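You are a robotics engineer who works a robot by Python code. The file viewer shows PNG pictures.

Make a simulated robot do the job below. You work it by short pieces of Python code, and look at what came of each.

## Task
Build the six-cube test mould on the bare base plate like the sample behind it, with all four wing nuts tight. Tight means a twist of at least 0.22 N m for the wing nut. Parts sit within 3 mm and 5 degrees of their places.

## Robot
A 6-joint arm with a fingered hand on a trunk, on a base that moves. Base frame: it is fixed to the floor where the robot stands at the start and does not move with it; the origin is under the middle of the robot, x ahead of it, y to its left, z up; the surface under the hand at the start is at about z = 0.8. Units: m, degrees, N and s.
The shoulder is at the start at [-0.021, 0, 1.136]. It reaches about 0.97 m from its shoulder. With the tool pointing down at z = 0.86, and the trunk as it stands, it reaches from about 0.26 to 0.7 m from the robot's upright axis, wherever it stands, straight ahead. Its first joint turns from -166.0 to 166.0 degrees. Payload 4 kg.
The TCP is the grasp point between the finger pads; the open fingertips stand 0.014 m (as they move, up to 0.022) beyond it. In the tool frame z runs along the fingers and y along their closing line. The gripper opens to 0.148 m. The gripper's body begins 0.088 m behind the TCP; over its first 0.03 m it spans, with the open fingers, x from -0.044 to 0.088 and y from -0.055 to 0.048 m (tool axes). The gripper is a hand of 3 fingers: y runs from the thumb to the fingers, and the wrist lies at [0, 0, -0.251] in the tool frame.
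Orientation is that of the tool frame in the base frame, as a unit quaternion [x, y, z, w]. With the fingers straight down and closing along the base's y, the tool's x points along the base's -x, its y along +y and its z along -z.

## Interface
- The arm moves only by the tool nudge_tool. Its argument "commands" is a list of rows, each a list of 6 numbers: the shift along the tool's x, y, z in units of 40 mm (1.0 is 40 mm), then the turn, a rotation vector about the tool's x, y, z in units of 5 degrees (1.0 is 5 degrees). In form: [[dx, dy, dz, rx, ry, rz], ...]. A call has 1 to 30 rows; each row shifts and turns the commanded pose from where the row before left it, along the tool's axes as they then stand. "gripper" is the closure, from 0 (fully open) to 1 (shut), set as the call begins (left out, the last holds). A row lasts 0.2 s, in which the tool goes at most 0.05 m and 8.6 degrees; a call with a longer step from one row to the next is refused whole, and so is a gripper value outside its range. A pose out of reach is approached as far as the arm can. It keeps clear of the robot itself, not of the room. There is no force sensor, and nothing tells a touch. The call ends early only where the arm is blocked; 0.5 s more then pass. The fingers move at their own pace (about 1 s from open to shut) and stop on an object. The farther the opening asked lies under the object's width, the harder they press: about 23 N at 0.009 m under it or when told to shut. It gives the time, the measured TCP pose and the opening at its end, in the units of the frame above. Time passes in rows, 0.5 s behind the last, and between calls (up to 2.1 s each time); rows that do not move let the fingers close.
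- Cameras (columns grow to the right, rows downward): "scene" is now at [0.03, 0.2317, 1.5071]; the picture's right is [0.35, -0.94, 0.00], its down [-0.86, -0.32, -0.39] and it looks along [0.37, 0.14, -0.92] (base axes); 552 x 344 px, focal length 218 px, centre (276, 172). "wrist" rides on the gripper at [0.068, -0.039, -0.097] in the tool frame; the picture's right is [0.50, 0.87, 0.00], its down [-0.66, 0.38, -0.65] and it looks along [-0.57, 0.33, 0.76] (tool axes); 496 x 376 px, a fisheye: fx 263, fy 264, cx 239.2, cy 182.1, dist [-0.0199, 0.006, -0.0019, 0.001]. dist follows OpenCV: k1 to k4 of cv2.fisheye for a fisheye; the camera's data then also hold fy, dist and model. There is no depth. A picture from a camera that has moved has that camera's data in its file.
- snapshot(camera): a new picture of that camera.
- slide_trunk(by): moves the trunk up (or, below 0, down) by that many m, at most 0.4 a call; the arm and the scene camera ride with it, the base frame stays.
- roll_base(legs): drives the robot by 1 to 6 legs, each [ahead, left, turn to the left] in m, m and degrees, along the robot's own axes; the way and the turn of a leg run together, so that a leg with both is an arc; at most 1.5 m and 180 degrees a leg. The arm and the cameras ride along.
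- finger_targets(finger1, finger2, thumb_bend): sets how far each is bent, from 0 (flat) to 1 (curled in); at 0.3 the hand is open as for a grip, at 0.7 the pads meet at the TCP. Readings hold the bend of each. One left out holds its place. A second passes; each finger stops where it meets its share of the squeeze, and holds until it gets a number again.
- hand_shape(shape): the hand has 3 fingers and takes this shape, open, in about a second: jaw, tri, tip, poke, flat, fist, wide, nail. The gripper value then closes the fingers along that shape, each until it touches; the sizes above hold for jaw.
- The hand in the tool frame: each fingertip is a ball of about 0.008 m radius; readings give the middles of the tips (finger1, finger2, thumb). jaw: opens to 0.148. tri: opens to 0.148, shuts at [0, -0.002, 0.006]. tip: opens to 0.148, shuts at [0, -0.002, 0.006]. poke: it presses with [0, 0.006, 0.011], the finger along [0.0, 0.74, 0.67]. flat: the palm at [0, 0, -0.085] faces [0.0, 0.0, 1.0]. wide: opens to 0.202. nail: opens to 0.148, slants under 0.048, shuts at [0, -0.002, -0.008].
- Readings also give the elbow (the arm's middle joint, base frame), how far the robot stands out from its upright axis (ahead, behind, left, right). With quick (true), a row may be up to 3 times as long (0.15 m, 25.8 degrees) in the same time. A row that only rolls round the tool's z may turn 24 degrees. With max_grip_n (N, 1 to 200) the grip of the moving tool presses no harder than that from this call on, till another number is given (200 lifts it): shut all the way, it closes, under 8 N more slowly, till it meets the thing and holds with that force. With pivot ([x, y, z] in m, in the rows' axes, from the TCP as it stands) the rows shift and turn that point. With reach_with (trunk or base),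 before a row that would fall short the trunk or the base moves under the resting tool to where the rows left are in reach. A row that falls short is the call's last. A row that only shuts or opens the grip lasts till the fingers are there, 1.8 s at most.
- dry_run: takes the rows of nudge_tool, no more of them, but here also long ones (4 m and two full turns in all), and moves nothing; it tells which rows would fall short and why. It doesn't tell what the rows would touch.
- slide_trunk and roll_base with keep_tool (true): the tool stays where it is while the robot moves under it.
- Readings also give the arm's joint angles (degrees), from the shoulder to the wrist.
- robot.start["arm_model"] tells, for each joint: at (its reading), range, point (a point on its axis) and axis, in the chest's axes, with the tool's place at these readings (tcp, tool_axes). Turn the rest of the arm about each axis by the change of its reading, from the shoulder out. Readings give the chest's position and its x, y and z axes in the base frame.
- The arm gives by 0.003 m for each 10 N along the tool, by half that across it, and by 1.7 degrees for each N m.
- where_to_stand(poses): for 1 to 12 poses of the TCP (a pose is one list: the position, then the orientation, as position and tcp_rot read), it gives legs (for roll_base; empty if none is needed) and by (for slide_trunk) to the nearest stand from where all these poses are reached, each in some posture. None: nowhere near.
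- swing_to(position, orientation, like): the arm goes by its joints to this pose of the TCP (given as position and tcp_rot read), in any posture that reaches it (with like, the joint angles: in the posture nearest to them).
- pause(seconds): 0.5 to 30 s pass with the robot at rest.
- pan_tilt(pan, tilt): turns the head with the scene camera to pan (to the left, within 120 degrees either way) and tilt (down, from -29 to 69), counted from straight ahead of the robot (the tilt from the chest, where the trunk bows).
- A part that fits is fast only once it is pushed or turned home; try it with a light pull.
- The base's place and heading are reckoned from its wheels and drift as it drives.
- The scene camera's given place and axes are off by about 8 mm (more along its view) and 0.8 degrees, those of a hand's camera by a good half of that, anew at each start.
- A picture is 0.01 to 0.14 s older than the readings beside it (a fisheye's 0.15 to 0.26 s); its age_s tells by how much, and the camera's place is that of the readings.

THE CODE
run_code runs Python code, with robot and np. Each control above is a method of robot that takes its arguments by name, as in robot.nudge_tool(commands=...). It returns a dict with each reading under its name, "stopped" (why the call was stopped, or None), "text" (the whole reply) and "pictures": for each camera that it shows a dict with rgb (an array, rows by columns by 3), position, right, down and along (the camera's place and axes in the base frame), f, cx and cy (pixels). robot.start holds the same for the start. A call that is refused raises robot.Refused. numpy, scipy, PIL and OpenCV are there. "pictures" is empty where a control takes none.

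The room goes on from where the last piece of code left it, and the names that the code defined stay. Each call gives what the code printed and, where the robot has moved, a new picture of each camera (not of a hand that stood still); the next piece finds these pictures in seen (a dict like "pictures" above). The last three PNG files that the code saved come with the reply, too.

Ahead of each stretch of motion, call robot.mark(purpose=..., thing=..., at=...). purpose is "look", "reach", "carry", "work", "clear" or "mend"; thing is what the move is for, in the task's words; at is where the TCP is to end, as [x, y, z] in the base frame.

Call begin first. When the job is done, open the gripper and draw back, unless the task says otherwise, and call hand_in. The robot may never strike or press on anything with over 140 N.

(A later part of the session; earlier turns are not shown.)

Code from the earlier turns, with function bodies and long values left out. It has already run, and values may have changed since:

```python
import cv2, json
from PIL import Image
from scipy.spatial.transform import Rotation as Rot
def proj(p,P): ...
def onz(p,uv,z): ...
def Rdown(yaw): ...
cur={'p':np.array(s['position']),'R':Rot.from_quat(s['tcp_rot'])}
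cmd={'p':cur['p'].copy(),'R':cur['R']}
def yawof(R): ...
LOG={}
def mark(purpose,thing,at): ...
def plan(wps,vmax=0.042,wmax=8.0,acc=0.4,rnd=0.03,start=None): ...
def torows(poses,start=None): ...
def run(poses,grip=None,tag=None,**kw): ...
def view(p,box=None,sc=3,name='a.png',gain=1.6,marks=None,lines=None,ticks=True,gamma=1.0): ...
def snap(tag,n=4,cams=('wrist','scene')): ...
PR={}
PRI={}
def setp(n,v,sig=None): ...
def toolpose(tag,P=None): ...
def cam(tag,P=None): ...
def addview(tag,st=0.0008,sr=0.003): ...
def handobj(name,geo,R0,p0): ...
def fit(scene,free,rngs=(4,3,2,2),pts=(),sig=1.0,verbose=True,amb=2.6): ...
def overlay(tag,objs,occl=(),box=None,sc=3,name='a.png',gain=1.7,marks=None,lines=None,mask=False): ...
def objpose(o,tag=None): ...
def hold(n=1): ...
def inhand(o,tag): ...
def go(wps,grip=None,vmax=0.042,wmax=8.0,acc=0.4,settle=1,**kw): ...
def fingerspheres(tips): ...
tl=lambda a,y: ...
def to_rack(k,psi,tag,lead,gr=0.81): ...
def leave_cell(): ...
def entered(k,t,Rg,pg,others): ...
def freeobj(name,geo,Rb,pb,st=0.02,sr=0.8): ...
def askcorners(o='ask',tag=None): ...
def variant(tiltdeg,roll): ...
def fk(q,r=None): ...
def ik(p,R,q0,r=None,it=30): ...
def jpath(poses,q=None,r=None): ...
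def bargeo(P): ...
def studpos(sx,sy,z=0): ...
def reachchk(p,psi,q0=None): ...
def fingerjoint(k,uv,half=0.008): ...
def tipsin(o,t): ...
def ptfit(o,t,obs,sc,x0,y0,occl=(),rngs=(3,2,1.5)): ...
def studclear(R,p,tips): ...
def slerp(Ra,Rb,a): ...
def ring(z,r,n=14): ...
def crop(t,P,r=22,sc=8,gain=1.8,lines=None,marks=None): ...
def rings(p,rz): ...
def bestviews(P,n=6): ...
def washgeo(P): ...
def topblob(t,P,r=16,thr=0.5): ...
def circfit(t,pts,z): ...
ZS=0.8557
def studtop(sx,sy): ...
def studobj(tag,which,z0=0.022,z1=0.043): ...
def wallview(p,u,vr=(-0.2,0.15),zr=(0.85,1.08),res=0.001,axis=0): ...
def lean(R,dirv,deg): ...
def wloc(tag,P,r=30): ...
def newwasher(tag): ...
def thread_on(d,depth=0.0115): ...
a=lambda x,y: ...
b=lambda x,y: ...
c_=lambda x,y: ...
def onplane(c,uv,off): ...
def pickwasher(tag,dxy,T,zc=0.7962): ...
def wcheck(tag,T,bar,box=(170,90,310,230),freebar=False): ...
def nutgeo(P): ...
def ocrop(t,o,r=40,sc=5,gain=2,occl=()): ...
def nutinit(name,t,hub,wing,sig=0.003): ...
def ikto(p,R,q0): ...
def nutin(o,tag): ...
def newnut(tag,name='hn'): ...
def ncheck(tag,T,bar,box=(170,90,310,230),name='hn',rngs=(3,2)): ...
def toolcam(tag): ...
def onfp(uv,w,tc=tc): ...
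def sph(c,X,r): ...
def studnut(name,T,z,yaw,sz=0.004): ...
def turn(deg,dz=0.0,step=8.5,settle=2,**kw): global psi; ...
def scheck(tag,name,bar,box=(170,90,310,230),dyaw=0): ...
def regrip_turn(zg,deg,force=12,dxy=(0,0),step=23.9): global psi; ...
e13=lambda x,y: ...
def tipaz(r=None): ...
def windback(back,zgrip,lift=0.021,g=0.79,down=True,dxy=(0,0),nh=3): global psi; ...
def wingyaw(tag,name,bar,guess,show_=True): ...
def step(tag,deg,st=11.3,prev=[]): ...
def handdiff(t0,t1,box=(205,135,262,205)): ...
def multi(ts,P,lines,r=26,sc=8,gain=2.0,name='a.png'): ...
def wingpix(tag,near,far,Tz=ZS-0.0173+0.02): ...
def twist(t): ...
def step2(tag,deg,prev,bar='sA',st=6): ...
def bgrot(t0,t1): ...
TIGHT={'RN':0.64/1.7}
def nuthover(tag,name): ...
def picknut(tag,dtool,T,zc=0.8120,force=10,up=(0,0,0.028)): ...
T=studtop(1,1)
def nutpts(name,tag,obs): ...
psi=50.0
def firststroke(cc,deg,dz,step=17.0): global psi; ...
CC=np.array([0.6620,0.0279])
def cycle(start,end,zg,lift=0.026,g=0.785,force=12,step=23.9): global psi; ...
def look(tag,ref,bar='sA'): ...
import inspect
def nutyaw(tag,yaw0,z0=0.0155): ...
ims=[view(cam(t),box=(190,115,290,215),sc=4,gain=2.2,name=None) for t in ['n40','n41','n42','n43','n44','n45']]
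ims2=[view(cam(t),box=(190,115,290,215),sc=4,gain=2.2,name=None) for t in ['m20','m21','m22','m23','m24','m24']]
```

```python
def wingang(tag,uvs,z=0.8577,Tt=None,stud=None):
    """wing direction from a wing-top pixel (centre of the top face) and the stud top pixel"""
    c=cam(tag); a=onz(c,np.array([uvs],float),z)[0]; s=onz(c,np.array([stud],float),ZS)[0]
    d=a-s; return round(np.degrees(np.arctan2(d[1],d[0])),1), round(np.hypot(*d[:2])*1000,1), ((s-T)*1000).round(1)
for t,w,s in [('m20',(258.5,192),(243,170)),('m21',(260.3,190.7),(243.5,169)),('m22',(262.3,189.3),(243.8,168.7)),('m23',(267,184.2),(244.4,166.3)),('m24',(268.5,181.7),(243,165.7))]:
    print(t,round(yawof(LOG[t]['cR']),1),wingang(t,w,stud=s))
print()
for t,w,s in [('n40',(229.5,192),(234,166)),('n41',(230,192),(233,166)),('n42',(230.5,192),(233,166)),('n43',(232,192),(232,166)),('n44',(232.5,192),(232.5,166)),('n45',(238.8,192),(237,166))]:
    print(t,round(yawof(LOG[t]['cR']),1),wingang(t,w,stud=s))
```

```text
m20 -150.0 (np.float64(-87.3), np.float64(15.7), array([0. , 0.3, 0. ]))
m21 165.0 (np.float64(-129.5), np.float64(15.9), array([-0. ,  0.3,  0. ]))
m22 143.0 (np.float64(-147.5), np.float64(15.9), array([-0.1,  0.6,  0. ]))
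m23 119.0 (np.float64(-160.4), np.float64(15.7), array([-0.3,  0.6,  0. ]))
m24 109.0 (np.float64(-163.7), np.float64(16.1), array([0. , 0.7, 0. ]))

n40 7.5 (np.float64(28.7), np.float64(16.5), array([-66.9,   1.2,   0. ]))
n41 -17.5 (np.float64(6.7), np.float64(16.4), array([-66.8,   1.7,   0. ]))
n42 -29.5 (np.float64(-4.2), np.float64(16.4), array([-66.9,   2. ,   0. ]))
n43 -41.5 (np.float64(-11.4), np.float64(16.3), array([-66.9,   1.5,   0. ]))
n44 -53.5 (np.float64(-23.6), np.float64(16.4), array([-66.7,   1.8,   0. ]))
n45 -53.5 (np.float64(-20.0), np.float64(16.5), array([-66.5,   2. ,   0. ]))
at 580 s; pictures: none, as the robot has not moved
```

```python
step2('m25',10,'m24',st=5); print(psi)
```

```text
t=580.6 stop=None p=[0.663  0.0317 0.8508] yaw=99.64 err_mm=[1.  3.8 0.3] err_deg=[0.01 0.32 0.64] open=0.0092 bend=[0.66, 0.71, 0.69] j=[35.2, 38.4, 0.0, 105.1, 7.8, 31.3, 148.0]
[[0.0141, 0.005, 0.0059], [-0.0075, 0.0061, 0.0034], [-0.0002, -0.0087, 0.0048]]
('r', array([15. ,  9.7,  8.7]), 'lat', array([-2.7, -1.5, -0.2]), 'z', array([5.9, 3.4, 4.8]))
twist (np.float64(1.12), array([1.4, 4.8, 0.5]))
-261
at 581 s; pictures: scene, wrist, a.png
```

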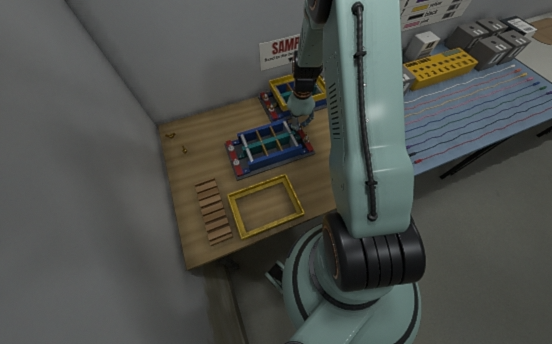

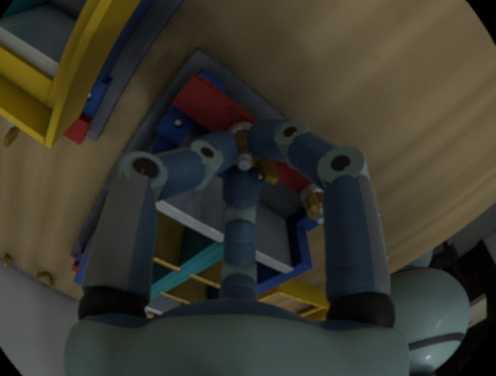

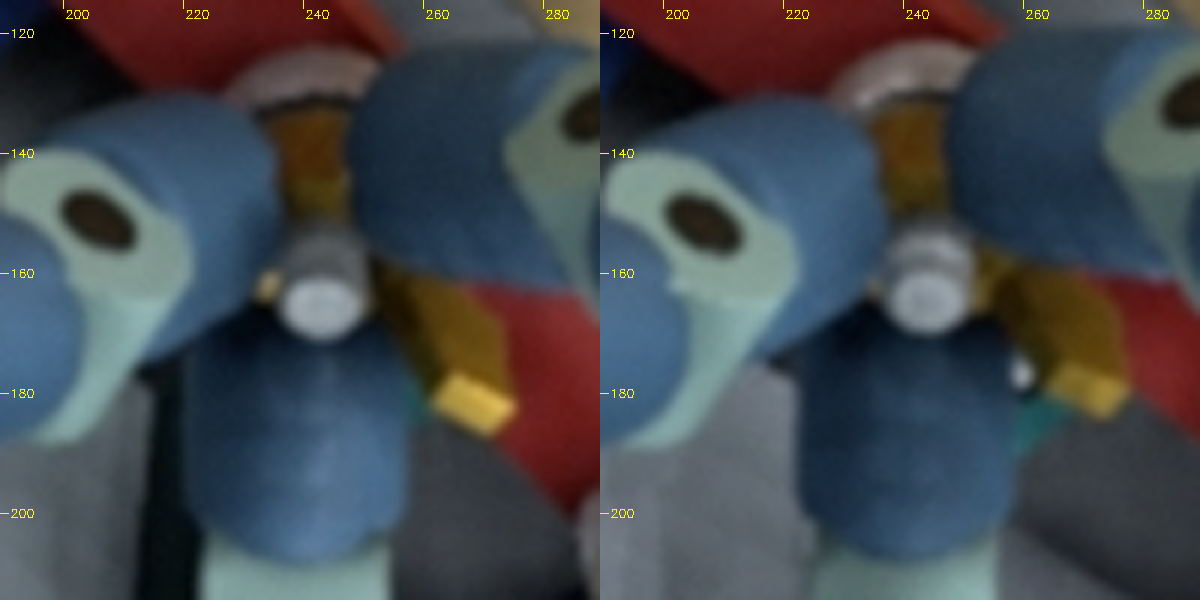

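```python
step2('m26',10,'m25',st=5); print(psi)
print(wingang('m25',(270.5,179.3),stud=(243.7,164.8)))
```

```text
t=581.5 stop=None p=[0.6629 0.0305 0.8517] yaw=89.81 err_mm=[0.9 2.6 1.2] err_deg=[-0.05  0.25  0.81] open=0.0088 bend=[0.66, 0.71, 0.69] j=[35.2, 38.4, 0.0, 105.0, 7.5, 31.4, 158.2]
[[0.0146, 0.0053, 0.0049], [-0.0072, 0.0052, 0.0032], [-0.0002, -0.0087, 0.0048]]
('r', array([15.5,  8.9,  8.7]), 'lat', array([-2.7, -0.9, -0.2]), 'z', array([4.9, 3.2, 4.8]))
twist (np.float64(1.17), array([1.7, 4.1, 0.7]))
-271
(np.float64(-169.3), np.float64(15.9), array([0.7, 0.8, 0. ]))
at 582 s; pictures: scene, wrist, a.png
```

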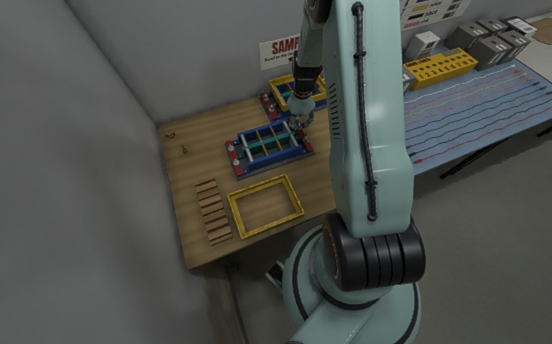

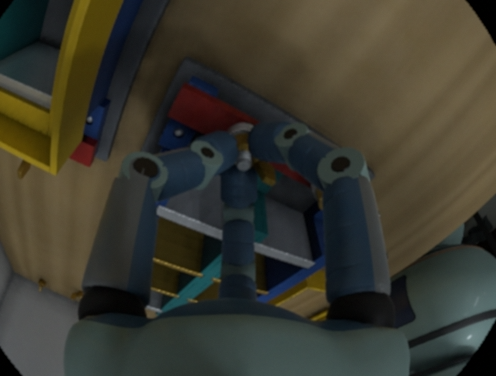

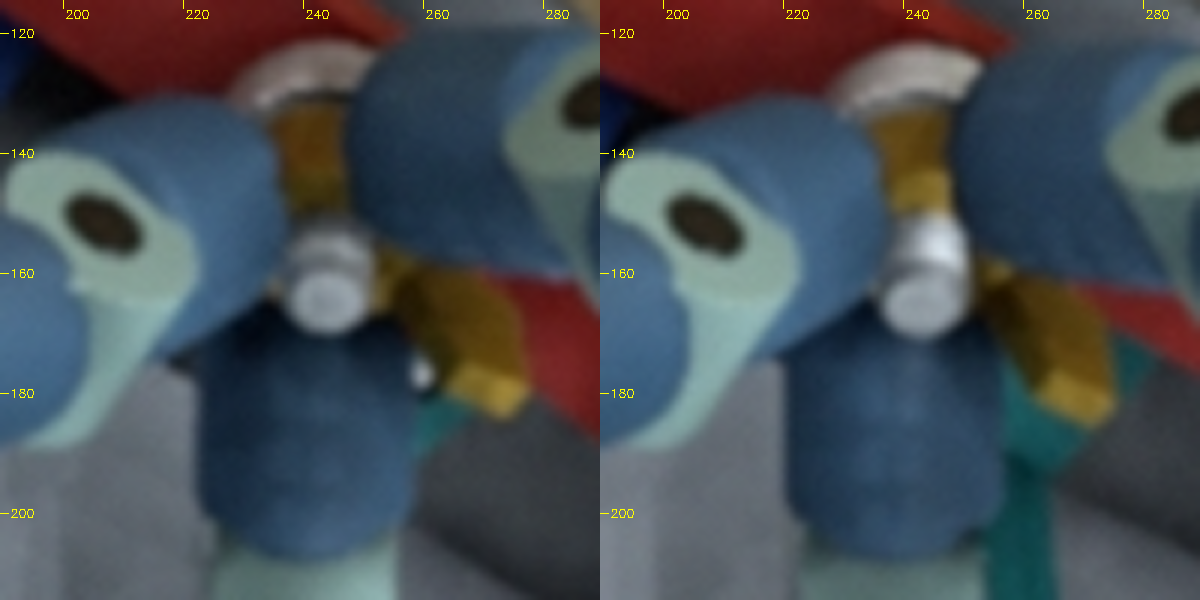

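```python
step2('m27',9,'m26',st=5); print(psi)
```

```text
t=582.4 stop=None p=[0.6633 0.0309 0.8517] yaw=80.79 err_mm=[1.3 3.  1.2] err_deg=[-0.38  0.16  0.79] open=0.0088 bend=[0.66, 0.71, 0.69] j=[35.1, 38.3, 0.0, 105.1, 7.2, 31.1, 167.4]
[[0.0155, 0.0048, 0.0049], [-0.0072, 0.0052, 0.0032], [-0.0002, -0.0087, 0.0048]]
('r', array([16.2,  8.9,  8.7]), 'lat', array([-3.6, -0.9, -0.2]), 'z', array([4.9, 3.2, 4.8]))
twist (np.float64(1.0), array([2. , 4.6, 0.7]))
-280
at 582 s; pictures: scene, wrist, a.png
```

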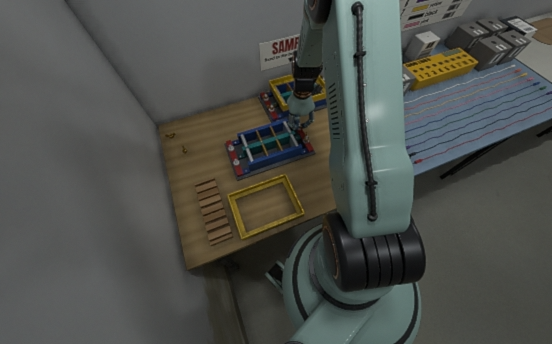

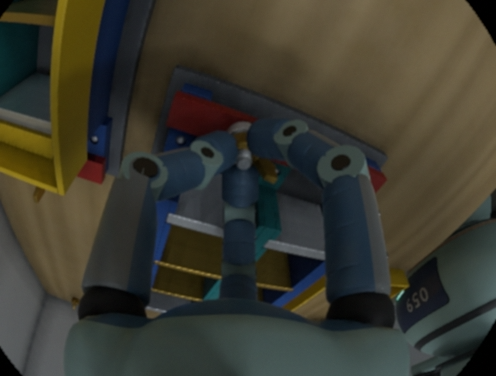

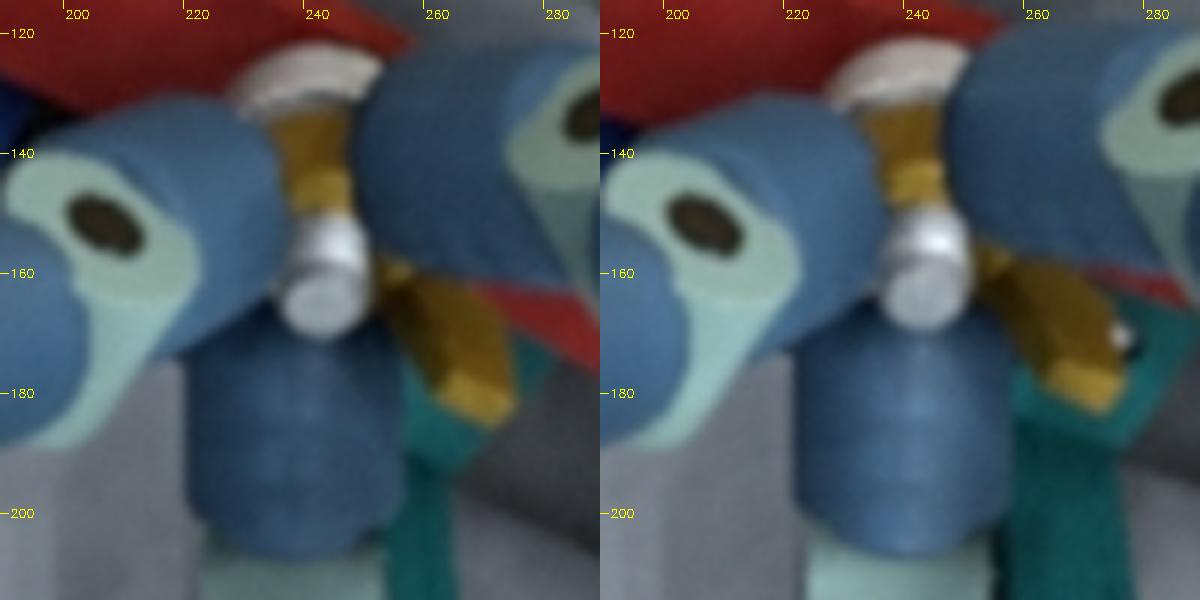

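```python
mark('clear','wing nut',np.r_[CC,0.8505])
run(hold(3),grip=0.79); print(tipaz())
look('m28','m27'); print(bgrot('m28','m27'))
```

```text
t=584.3 stop=None p=[0.6615 0.0272 0.8529] yaw=80.31 err_mm=[-0.5 -0.7  2.4] err_deg=[-0.19  0.28  0.31] open=0.0321 bend=[0.62, 0.61, 0.61] j=[35.5, 38.3, 0.0, 105.1, 7.4, 31.4, 167.3]
('r', array([23.3, 25.8, 27.8]), 'lat', array([ 0.9, -0. , -0.7]), 'z', array([6.7, 6.3, 6.9]))
twist (np.float64(0.5), array([ 0.4, -0.1,  1.9])) hand - stud [-0.   0.6 -3.3]
(array([-0.24, -0.25,  0.85,  1.35,  4.08,  1.01]), 21, np.float64(0.39))
at 584 s; pictures: scene, wrist, a.png
```

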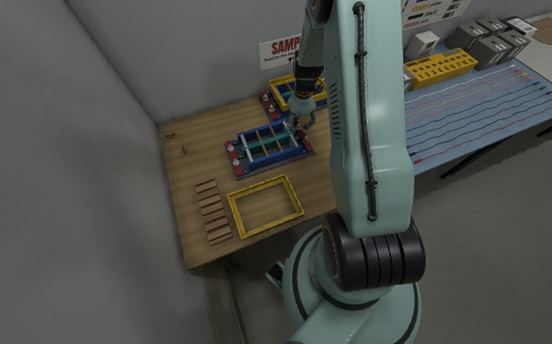

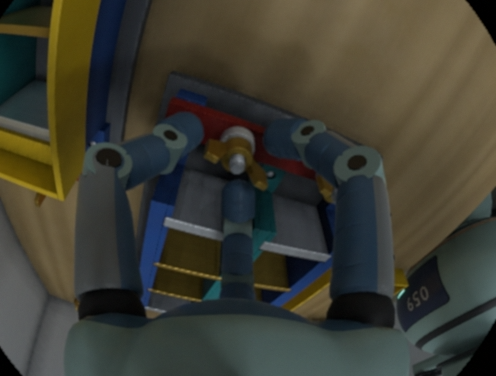

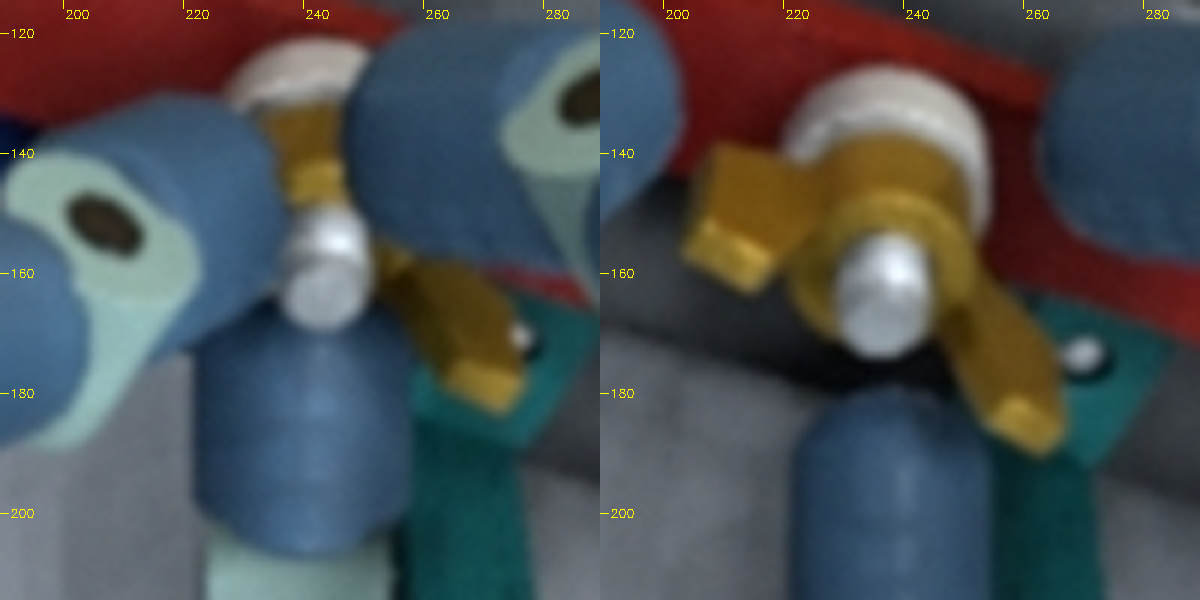

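```python
TIGHT['RF']=0.35 if isinstance(TIGHT,dict) else None
print(TIGHT)
for t in LOG:
    try:
        c=cam(t); uv=proj(c,np.array([[0.84,0.50,0.81]]))[0]; d=np.linalg.norm(toolpose(t)[1]-[0.84,0.5,0.81])
        if 10<uv[0]<486 and 10<uv[1]<366 and d<0.32: print(t,uv.round(0),round(d,3),end=' | ')
    except Exception as e: pass
```

```text
{'RN': 0.3764705882352941, 'RF': 0.35}
m3 [326. 267.] 0.318 | m4 [323. 275.] 0.318 | m5 [323. 279.] 0.314 | m5r [325. 302.] 0.303 | A1 [116. 252.] 0.296 | A2 [100. 279.] 0.29 | A3 [ 84. 302.] 0.289 | A4 [ 91. 287.] 0.289 | A5 [ 86. 304.] 0.289 | A6 [ 86. 300.] 0.289 | A7 [ 94. 284.] 0.289 | A8 [111. 327.] 0.286 | A9 [111. 327.] 0.285 | A10 [ 96. 280.] 0.286 | A11 [ 94. 292.] 0.284 | A12 [102. 275.] 0.285 | A13 [ 85. 281.] 0.253 | A14 [ 86. 281.] 0.252 | A15 [239. 324.] 0.255 | A16 [230. 307.] 0.286 | A17 [230. 312.] 0.283 | A18 [229. 332.] 0.282 | A19 [230. 314.] 0.284 | w8 [467. 164.] 0.268 | w9 [472. 171.] 0.266 | w10 [479. 181.] 0.264 | m11 [258. 250.] 0.127 | m12 [257. 248.] 0.127 |
at 584 s; pictures: none, as the robot has not moved
```

```python
ims=[]
for t in ['w9','w10','m11','m12','A13','A14','A1','A15']:
    c=cam(t); uv=proj(c,np.array([[0.84,0.50,0.81]]))[0]; r=35; x0=int(np.clip(uv[0]-r,0,496-2*r)); y0=int(np.clip(uv[1]-r,0,376-2*r))
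    im=view(c,box=(x0,y0,x0+2*r,y0+2*r),sc=5,gain=2.2,name=None); cv2.putText(im,t,(150,340),0,0.7,(255,255,255),2); ims.append(im)
Image.fromarray(np.vstack([np.hstack(ims[:4]),np.hstack(ims[4:])])).save('a.png')
view(cam('m11'),sc=2,gain=2,name='b.png');
```

```text
at 584 s; pictures: a.png, b.png
```

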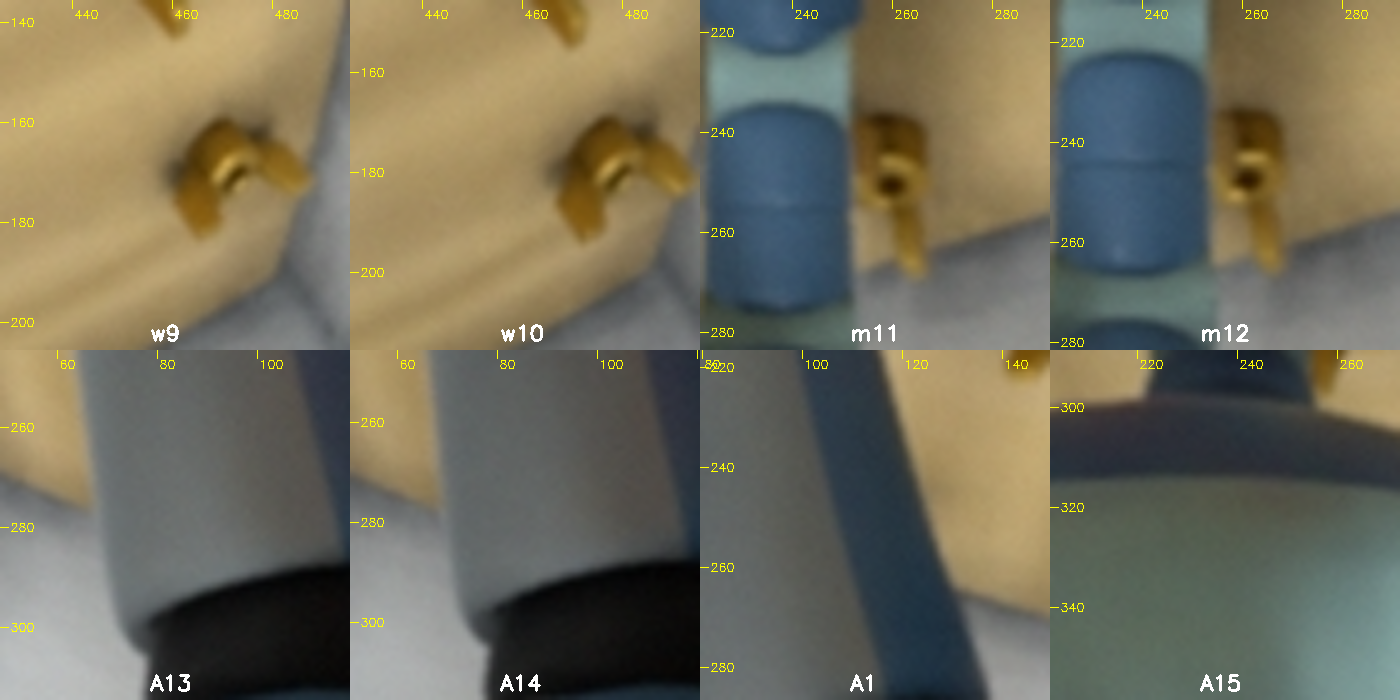

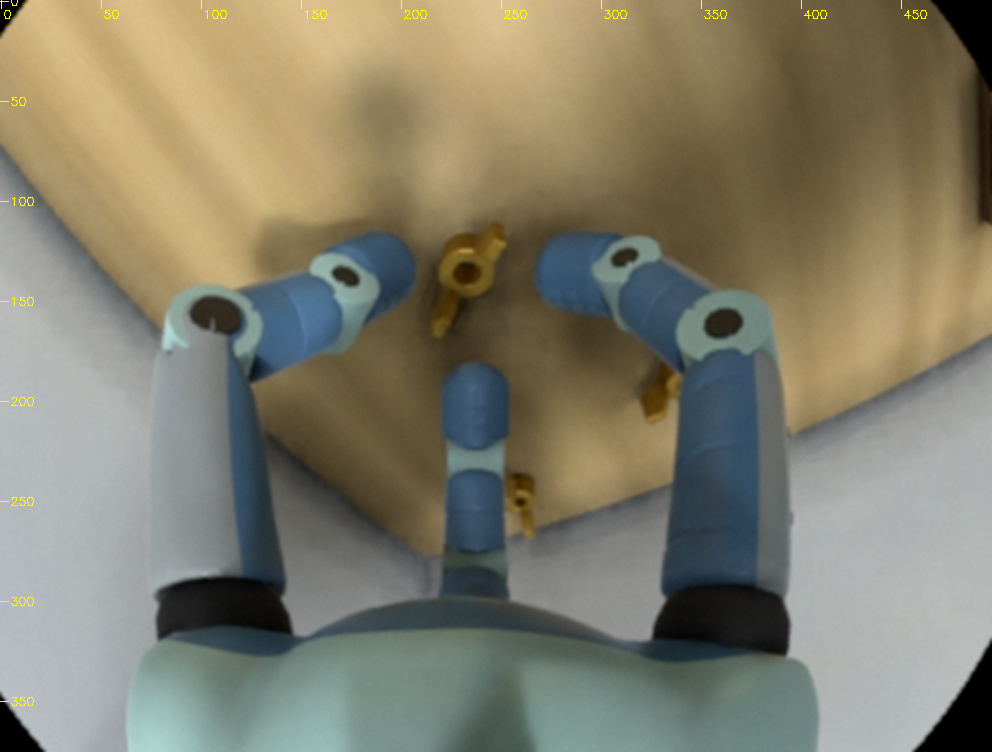

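```python
nutinit('N4','m11',(259.8,250.5),(264,267))
fit({t:(['N4'],[]) for t in ['m11','m12','w9','w10']},['N4_'],rngs=(4,3,2),amb=1.5)
print(objpose('N4','m11')[1],np.degrees(PR['N4_a']),objpose('N2','m11')[1],np.degrees(PR['N2_a']))
Image.fromarray(np.hstack([ocrop(t,'N4',r=30,sc=5) for t in ['m11','m12','w9','w10']])).save('a.png')
c=cam('m11'); print(onz(c,np.array([(213,277),(290,257),(330,242),(400,215),(480,173),(140,221),(50,128),(10,82.)]),0.8).round(4))
```

```text
N4 [0.8391 0.5027 0.8098] 77.87693428735196 0.014526626963676357
m11/N4 n=29 mad=0.68; m12/N4 n=23 mad=1.65; w9/N4 n=47 mad=0.55; w10/N4 n=42 mad=0.55; 
N4_u=839.62(0.43), N4_v=499.97(0.42), N4_a=82.68(1.60)
[0.8396 0.5    0.8   ] 82.67746815312695 [0.7478 0.4645 0.8   ] -179.51159612819342
[[0.9194 0.5408 0.8   ]
 [0.8236 0.5448 0.8   ]
 [0.7781 0.5424 0.8   ]
 [0.7    0.5445 0.8   ]
 [0.5933 0.5408 0.8   ]
 [0.9211 0.4222 0.8   ]
 [0.9161 0.3059 0.8   ]
 [0.9173 0.2531 0.8   ]]
at 584 s; pictures: tmp_.png, a.png
```

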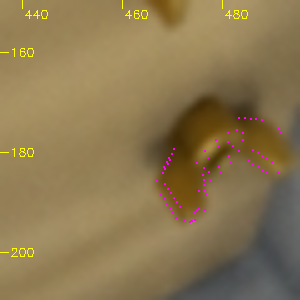

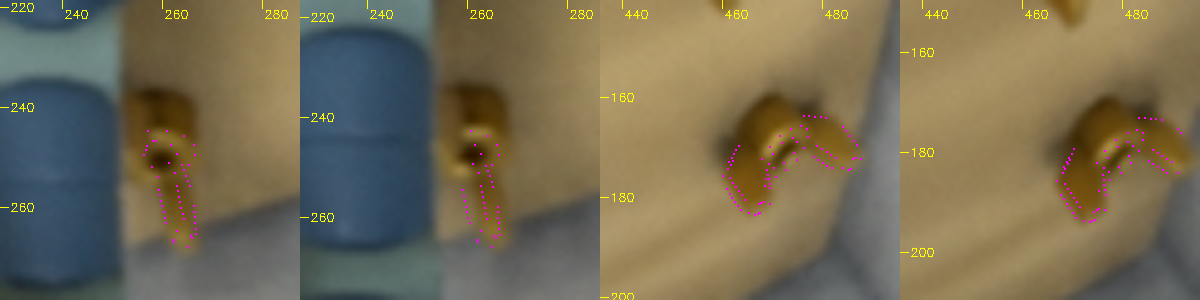

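```python
ims=[]
for t,box in [('m11',(170,240,270,340)),('w9',(396,140,496,240)),('m25',(0,220,100,320)),('m26',(0,240,100,340))]:
    ims.append(view(cam(t),box=box,sc=5,gain=2,name=None,lines=[[(0.92,0.543,0.8),(0.92,0.543,1.0)],[(0.93,0.553,0.8),(0.93,0.553,1.0)]]))
Image.fromarray(np.vstack([np.hstack(ims[:2]),np.hstack(ims[2:])])).save('a.png')
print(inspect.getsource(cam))
view(cam('m28','scene'),box=(0,0,330,344),sc=3,gain=1.6,name='b.png',lines=[[(0.92,0.543,0.8),(0.92,0.543,1.4)],[(0.93,0.553,0.8),(0.93,0.553,1.4)],[(0.92,0.553,0),(-0.2,0.553,0)]]);
```

```text
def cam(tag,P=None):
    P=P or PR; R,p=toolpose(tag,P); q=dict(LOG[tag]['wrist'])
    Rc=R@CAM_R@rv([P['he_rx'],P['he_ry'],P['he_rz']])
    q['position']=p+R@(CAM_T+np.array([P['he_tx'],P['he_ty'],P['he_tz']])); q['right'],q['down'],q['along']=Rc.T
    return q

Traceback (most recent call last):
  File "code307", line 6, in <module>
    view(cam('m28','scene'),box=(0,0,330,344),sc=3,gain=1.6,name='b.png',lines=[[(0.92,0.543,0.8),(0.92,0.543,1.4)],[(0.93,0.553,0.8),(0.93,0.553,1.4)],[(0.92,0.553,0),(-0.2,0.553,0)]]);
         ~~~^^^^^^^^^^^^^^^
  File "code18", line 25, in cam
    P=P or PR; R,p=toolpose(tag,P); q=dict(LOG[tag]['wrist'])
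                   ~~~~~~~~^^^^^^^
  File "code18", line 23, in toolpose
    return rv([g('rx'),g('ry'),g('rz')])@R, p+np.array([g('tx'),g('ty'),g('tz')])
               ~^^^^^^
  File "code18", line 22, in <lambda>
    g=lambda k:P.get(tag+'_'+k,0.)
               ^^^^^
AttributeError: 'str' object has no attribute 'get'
at 584 s; pictures: a.png
```

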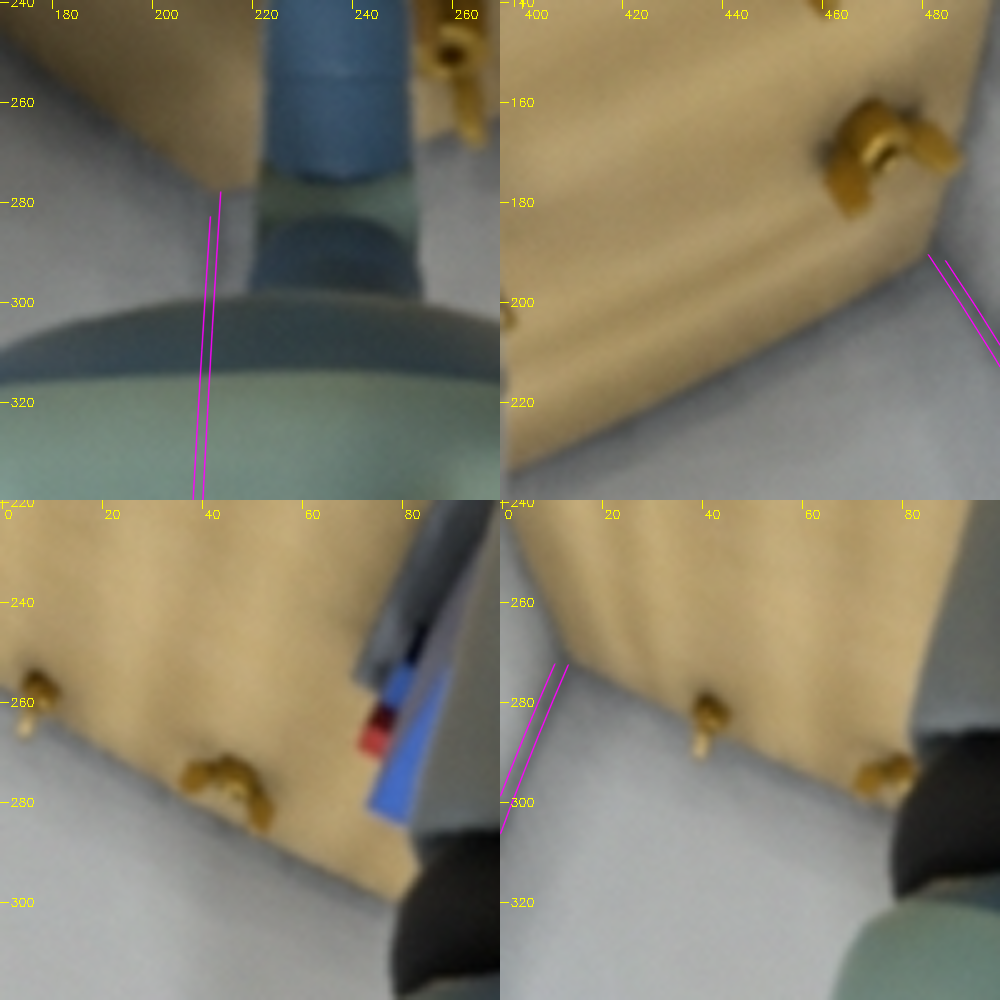

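```python
P4=np.array([0.8396,0.5005,0.812])
for dv,dg in [((0,-1),5),((-0.5,-0.85),6),((-0.7,-0.7),8)]:
    R4=lean(Rdown(14),dv,dg); print(dv,dg,R4.apply([0,0,-1]).round(3))
    q=np.array(cur['r']['joint angles'],float); q[6]-=294
    for a in np.linspace(0,1,14)[1:]: q,e=ik(cmd['p']+(P4-cmd['p'])*a,R4,q)
    print(q.round(1),e)
```

```text
(0, -1) 5 [ 0.    -0.087  0.996]
[ -6.   83.3   0.   11.7   3.9  76.  -79.6] 0.0260146636623714
(-0.5, -0.85) 6 [-0.053 -0.09   0.995]
[ -6.4  75.6   0.   28.    2.8  64.5 -79.4] 4.1766125679401264e-08
(-0.7, -0.7) 8 [-0.098 -0.098  0.99 ]
[ -6.7  71.2   0.   37.7   2.2  56.7 -79.2] 3.526776940552942e-06
at 584 s; pictures: none, as the robot has not moved
```

```python
R4=lean(Rdown(14),(-0.6,-0.8),6); ax4=R4.apply([0,0,-1])
H4=P4+ax4*0.028
tips=np.array([[0.0234,0.0135,0.006],[-0.0234,0.0135,0.006],[0,-0.027,0.006]])
print('max v of fingers',max((P4+R4.apply(X))[1]+r for k,X,r in fingerspheres(tips)), 'body',(P4+ax4*0.088)[1]+0.048)
wp=[(np.r_[CC,0.885],Rdown(-280)),(np.array([0.695,0.14,0.90]),Rdown(-165)),(np.array([0.765,0.35,0.895]),Rdown(-35)),(P4+ax4*0.062+[-0.008,-0.012,0],R4),(H4,R4)]
ps=plan(wp,vmax=0.05,wmax=22,acc=0.35); print(len(ps))
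print(robot.dry_run(commands=torows(ps+[(P4,R4)]))['text'])
print(jpath(ps+[(P4,R4)]).round(1))
```

```text
max v of fingers 0.5442379261647999 body 0.5411411961859571
18
every row is in reach
fingertips at the last pose, as now bent (base frame): [[0.694, 0.665, 0.807], [0.731, 0.683, 0.81], [0.728, 0.64, 0.806]]
[[ 35.7  36.4   0.  105.3   7.5  32.9 167.6   0. ]
 [ 35.   34.2   0.  105.3   7.   35.  161.7   0. ]
 [ 32.5  33.8   0.  105.2   6.5  35.3 143.3   0. ]
 [ 30.1  33.5   0.  104.8   5.9  35.8 124.9   0. ]
 [ 27.6  33.3   0.  104.2   5.4  36.5 106.5   0. ]
 [ 25.2  33.3   0.  103.4   4.9  37.2  88.1   0. ]
 [ 22.8  33.3   0.  102.3   4.4  38.   69.7   0. ]
 [ 19.   34.3   0.  100.    3.6  39.1  52.8   0. ]
 [ 15.3  35.7   0.   97.    2.8  40.6  35.9   0. ]
 [ 11.8  37.4   0.   93.5   2.1  42.4  18.7   0. ]
 [  8.5  39.4   0.   89.3   1.5  44.5   1.2   0. ]
 [  5.3  41.7   0.   84.4   0.9  46.9 -16.5   0. ]
 [  2.4  44.5   0.   78.8   0.4  49.8 -34.5   0. ]
 [ -0.5  48.5   0.   71.5   0.5  51.5 -48.5   0. ]
 [ -3.1  53.6   0.   62.2   1.1  53.9 -62.2   0. ]
 [ -5.3  60.2   0.   49.6   2.1  58.3 -76.3   0. ]
 [ -6.3  66.6   0.   39.9   2.3  61.4 -79.5   0. ]
 [ -6.6  70.5   0.   34.2   2.2  63.1 -79.1   0. ]
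 [ -6.6  74.9   0.   29.6   2.2  63.3 -79.    0. ]]
at 584 s; pictures: scene, wrist
```

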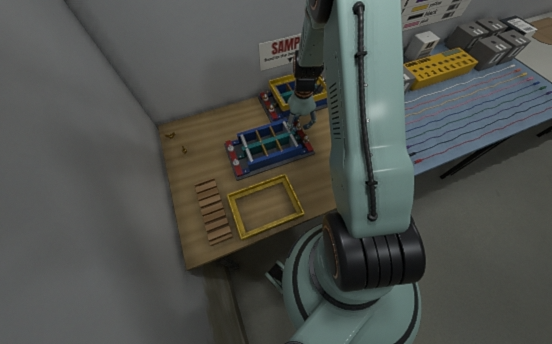

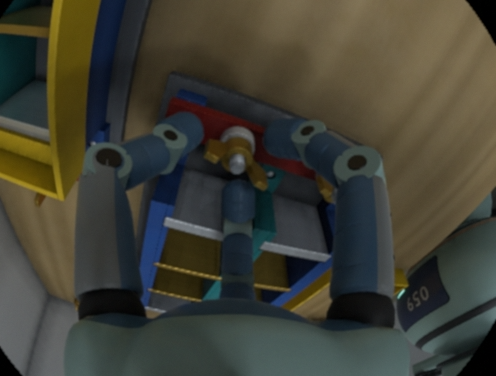

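```python
mark('reach','wing nut',P4)
R0=cmd['R']; p0=cmd['p'].copy()
ps=[(p0+[0,0,0.011],R0),(p0+[0,0,0.028],R0)]
ps+=plan([(np.array([0.668,0.05,0.895]),Rdown(-258))]+wp[1:],vmax=0.046,wmax=22,acc=0.5,start=ps[-1])
ps=ps[:-1]+plan([(H4,R4)],vmax=0.01,start=ps[-2])
r=run(ps+[ps[-1]]*2,grip=0.77,quick=True); psi=14
print(r['fingertips'],r['chest position']); nuthover('o1','N4')
```

```text
t=589.2 stop=None p=[0.8365 0.4983 0.8418] yaw=14.64 err_mm=[-1.4  0.1  2. ] err_deg=[0.07 0.23 0.5 ] open=0.0342 bend=[0.61, 0.61, 0.61] j=[-6.6, 69.8, 0.0, 35.4, 2.4, 62.8, -79.5]
[[0.0221, 0.0129, 0.0059], [-0.0221, 0.0119, 0.0063], [-0.0005, -0.0249, 0.0058]] [0.1208, 0.1863, 1.1398]
o1/N4 n=65 mad=0.25; 
N4_u=838.24(0.22), N4_v=500.95(0.31), N4_a=82.08(0.80)
N4 in hand [ 0.6 -1.7 41.3] yaw,pitch,roll [67.8  5.3  2.7]
at 589 s; pictures: scene, wrist, a.png
```

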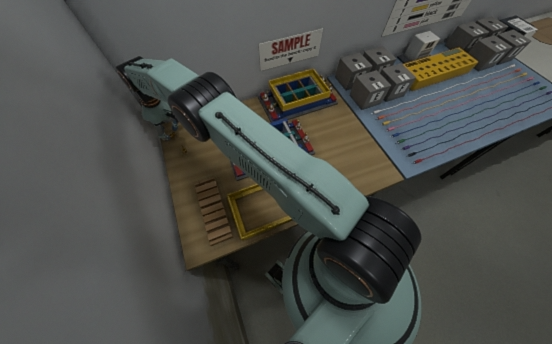

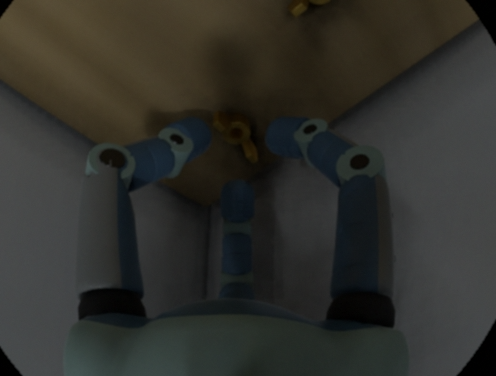

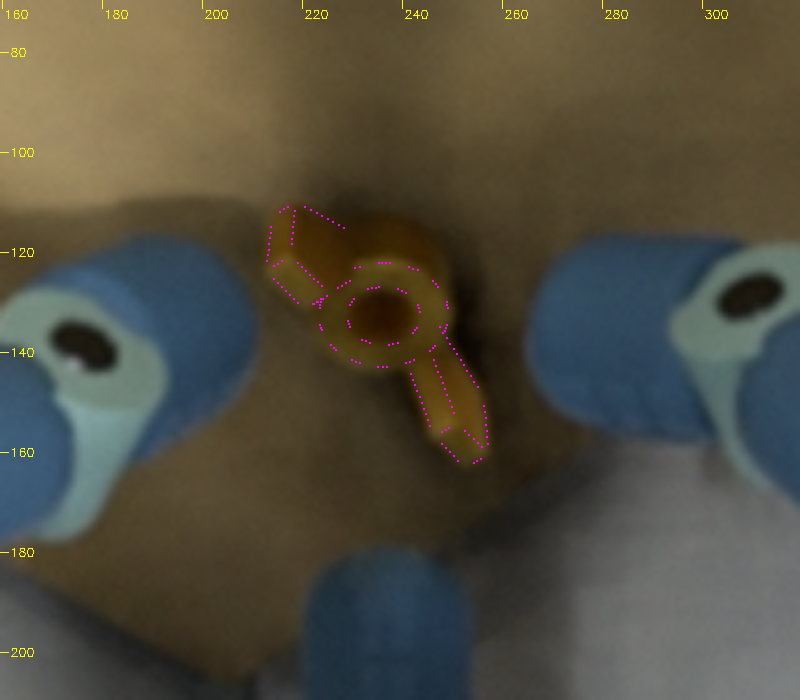

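```python
T=studtop(-1,1); print(T)
pn=objpose('N4','o1')[1]; off=toolpose('o1')[1]-cmd['p']; print(off)
pd=pn+[0,0,0.0085]-R4.apply([0,-0.0005,0.006])-off; print(pd)
go([(pd,R4)],vmax=0.008,settle=1)
run(hold(5),grip=1.0,max_grip_n=10); print(tipaz())
mark('carry','wing nut',T+[0,0,0.004])
pu=pd+np.array([-0.004,-0.006,0.028])
run(plan([(pu,R4)],vmax=0.008,acc=0.5)+[(pu,R4)]*2); print(tipaz())
snap('o2'); addview('o2')
Rn=inhand('N4','o1')[0]
handobj('hn','nut',Rn,[0,0,0])
for k,x in zip('xyz',(0,-0.001,0.0143)): setp('hn_t'+k,x,0.001); setp('hn_r'+k,0,0.1)
fit({'o2':(['hn'],[])},['hn_'],rngs=(5,4,3,2),amb=1.5)
nutin('hn','o2'); tipsin('hn','o2'); overlay('o2',['hn'],box=(185,105,295,215),sc=8,gain=3)
```

```text
[0.6676 0.2998 0.8557]
[-0.0019  0.001   0.0014]
[0.8396 0.4999 0.8131]
t=590.5 stop=None p=[0.8367 0.5003 0.816 ] yaw=14.49 err_mm=[-3.   0.4  2.9] err_deg=[-0.16  0.24  0.36] open=0.0346 bend=[0.61, 0.61, 0.6] j=[-6.7, 73.8, 0.0, 31.2, 2.1, 63.0, -79.3]
t=592.4 stop=None p=[0.8376 0.4998 0.8163] yaw=14.64 err_mm=[-2.  -0.1  3.2] err_deg=[-0.16 -0.12  0.48] open=0.0118 bend=[0.66, 0.68, 0.66] j=[-6.7, 73.9, 0.0, 31.1, 2.1, 62.9, -79.3]
('r', array([15.3, 11.2, 14.8]), 'lat', array([-0.3,  0.8,  0. ]), 'z', array([5.9, 6. , 5.8]))
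t=593.9 stop=None p=[0.8344 0.4934 0.8424] yaw=14.51 err_mm=[-1.2 -0.5  1.3] err_deg=[0.18 0.24 0.37] open=0.0117 bend=[0.66, 0.69, 0.66] j=[-6.4, 68.4, 0.0, 38.3, 2.4, 61.3, -79.8]
('r', array([14.1, 11.2, 14.8]), 'lat', array([0.2, 0.8, 0. ]), 'z', array([6. , 6. , 5.8]))
o2/hn n=30 mad=1.07; 
hn_tx=0.19(0.80), hn_rx=-5.12(3.50), hn_ty=-1.07(0.73), hn_ry=3.12(3.52), hn_tz=14.33(0.88), hn_rz=-3.63(3.38)
hn in hand [ 0.2 -1.1 14.3] yaw,pitch,roll [71.8  1.6  7.4]
tips in object frame [array([ 3.9, 14.9,  6.6]), array([ 8.7, -6.7,  9.5]), array([-13.2,  -3.4,   8.7])]
at 594 s; pictures: scene, wrist, a.png
```

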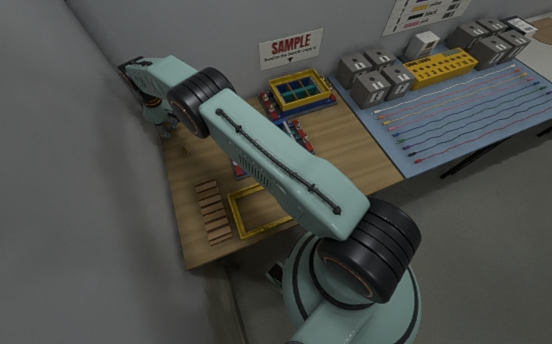

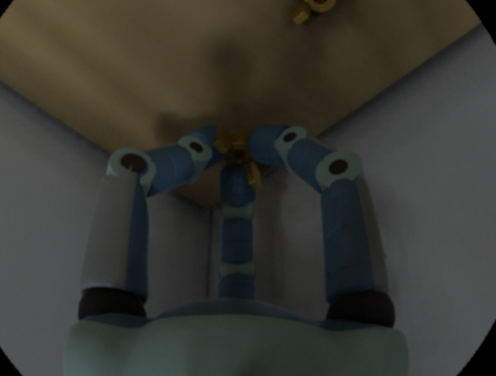

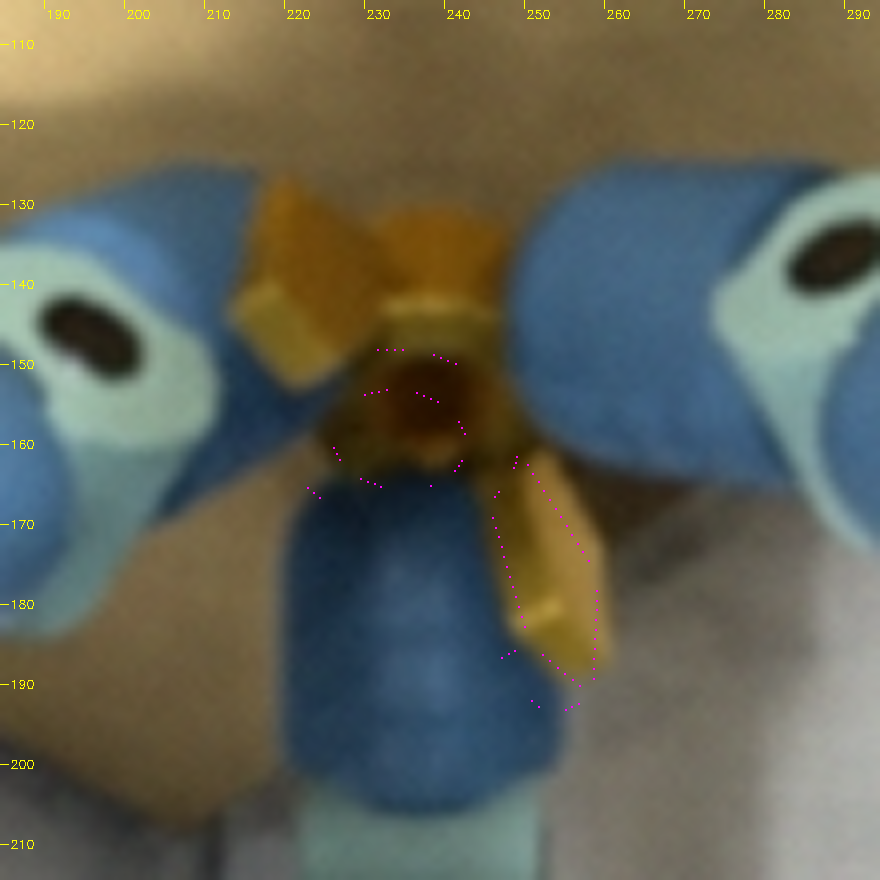

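```python
def nutset(tag,yaw0,obs,R0=None,z0=0.0143):
    for fl in (0,180):
        Rq=(np.diag([-1.,1,-1])@Rot.from_euler('z',yaw0+fl,degrees=True).as_matrix()) if R0 is None else R0@Rot.from_euler('z',fl,degrees=True).as_matrix()
        handobj('hn','nut',Rq,[0,0,0])
        for k,x in zip('xyz',(0,-0.001,z0)): setp('hn_t'+k,x,0.002); setp('hn_r'+k,0,0.15)
        Ro,po=objpose('hn',tag); uv=proj(cam(tag),np.array([po+Ro@[-0.019,0,0.02],po+Ro@[0.019,0,0.02]]))
        if uv[0,1]>uv[1,1]: break
    nutpts('hn',tag,obs)
nutset('o2',68,dict(no=(257,188),ni=(251.7,181.3),fi=(224.5,151.3),fo=(216,141.7),b=(237.5,156)),R0=Rn,z0=0.016)
Ro,po=objpose('hn','o2'); print('axis in bench',Ro[:,2].round(3))
overlay('o2',['hn'],box=(185,105,295,215),sc=8,gain=3)
```

```text
o2/hn n=42 mad=0.73; pts [ 0.7  0.5 -0.4  0.  -0.1 -0.1  0.2  0.3 -0.2 -0.7]
hn_tx=-0.15(1.00), hn_rx=-0.16(1.29), hn_ty=-0.74(0.76), hn_ry=-6.59(1.67), hn_tz=17.56(1.27), hn_rz=3.23(0.67)
hn in hand [-0.1 -0.7 17.6] yaw,pitch,roll [-115.8   -2.5    3.3]
tips in object frame [array([ -1.3, -13.8,  12.4]), array([-8.9,  7.2, 11.6]), array([13.2,  6.6, 10.8])]
axis in bench [-0.108 -0.031  0.994]
at 594 s; pictures: a.png
```

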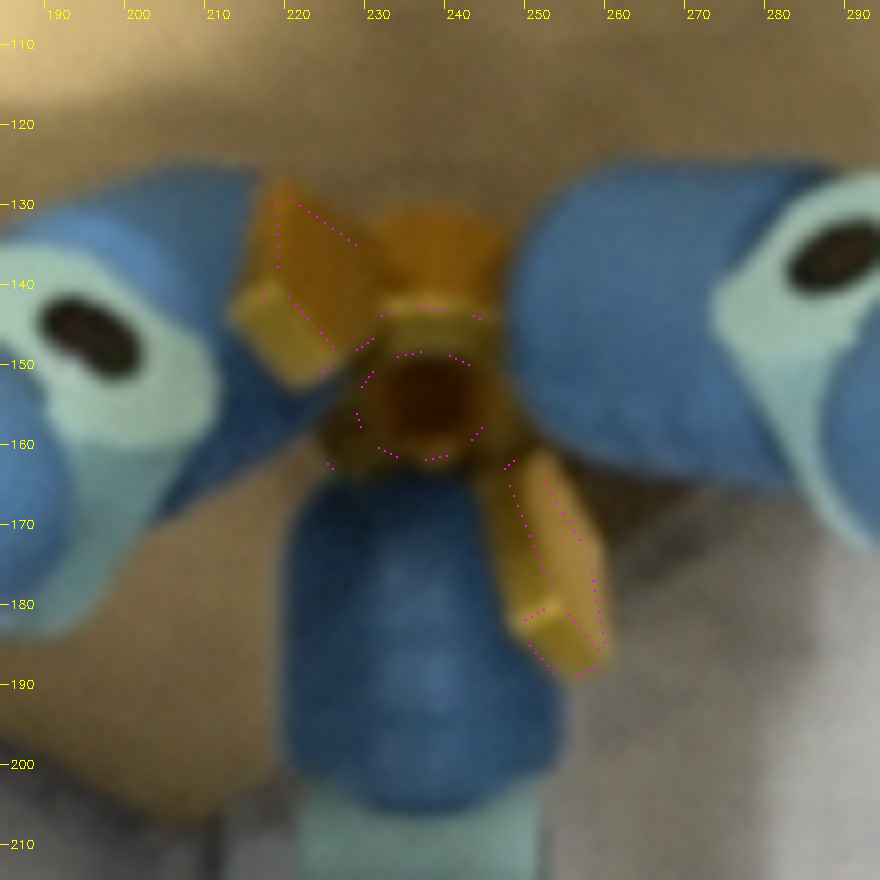

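```python
PRI['hn_tz']=(0.0163,0.0005)
obs4=dict(no=(257,188),ni=(251.7,181.3),fi=(224.5,151.3),fo=(216,141.7),b=(237.5,156))
nutpts('hn','o2',obs4); Rh,ph=inhand('hn','o2'); print(Rh[:,2].round(3))
overlay('o2',['hn'],box=(185,105,295,215),sc=8,gain=3)
for ps_ in (80,90,95): print(ps_,reachchk(T+[0,0,0.02],ps_))
```

```text
o2/hn n=50 mad=0.70; pts [ 0.8  0.6 -0.3  0.1 -0.  -0.1  0.2  0.3 -0.3 -0.8]
hn_tx=0.58(0.64), hn_rx=0.52(1.06), hn_ty=-1.31(0.43), hn_ry=-6.53(1.66), hn_tz=16.49(0.48), hn_rz=3.46(0.61)
hn in hand [ 0.6 -1.3 16.5] yaw,pitch,roll [-116.1   -3.1    3.5]
tips in object frame [array([ -2. , -13.4,  11.5]), array([-9.7,  7.5, 10.6]), array([12.4,  7.1,  9.6])]
[ 0.031  0.076 -0.997]
80 (array([   4. ,  122.2,    0. ,  -80.2,    0.6,  131.1, -154.2]), np.float64(0.0))
90 (array([   4. ,  122.2,    0. ,  -80.2,    0.6,  131.1, -164.2]), np.float64(0.0))
95 (array([   4. ,  122.2,    0. ,  -80.3,    0.6,  131.1, -169.2]), np.float64(0.0))
at 594 s; pictures: a.png
```

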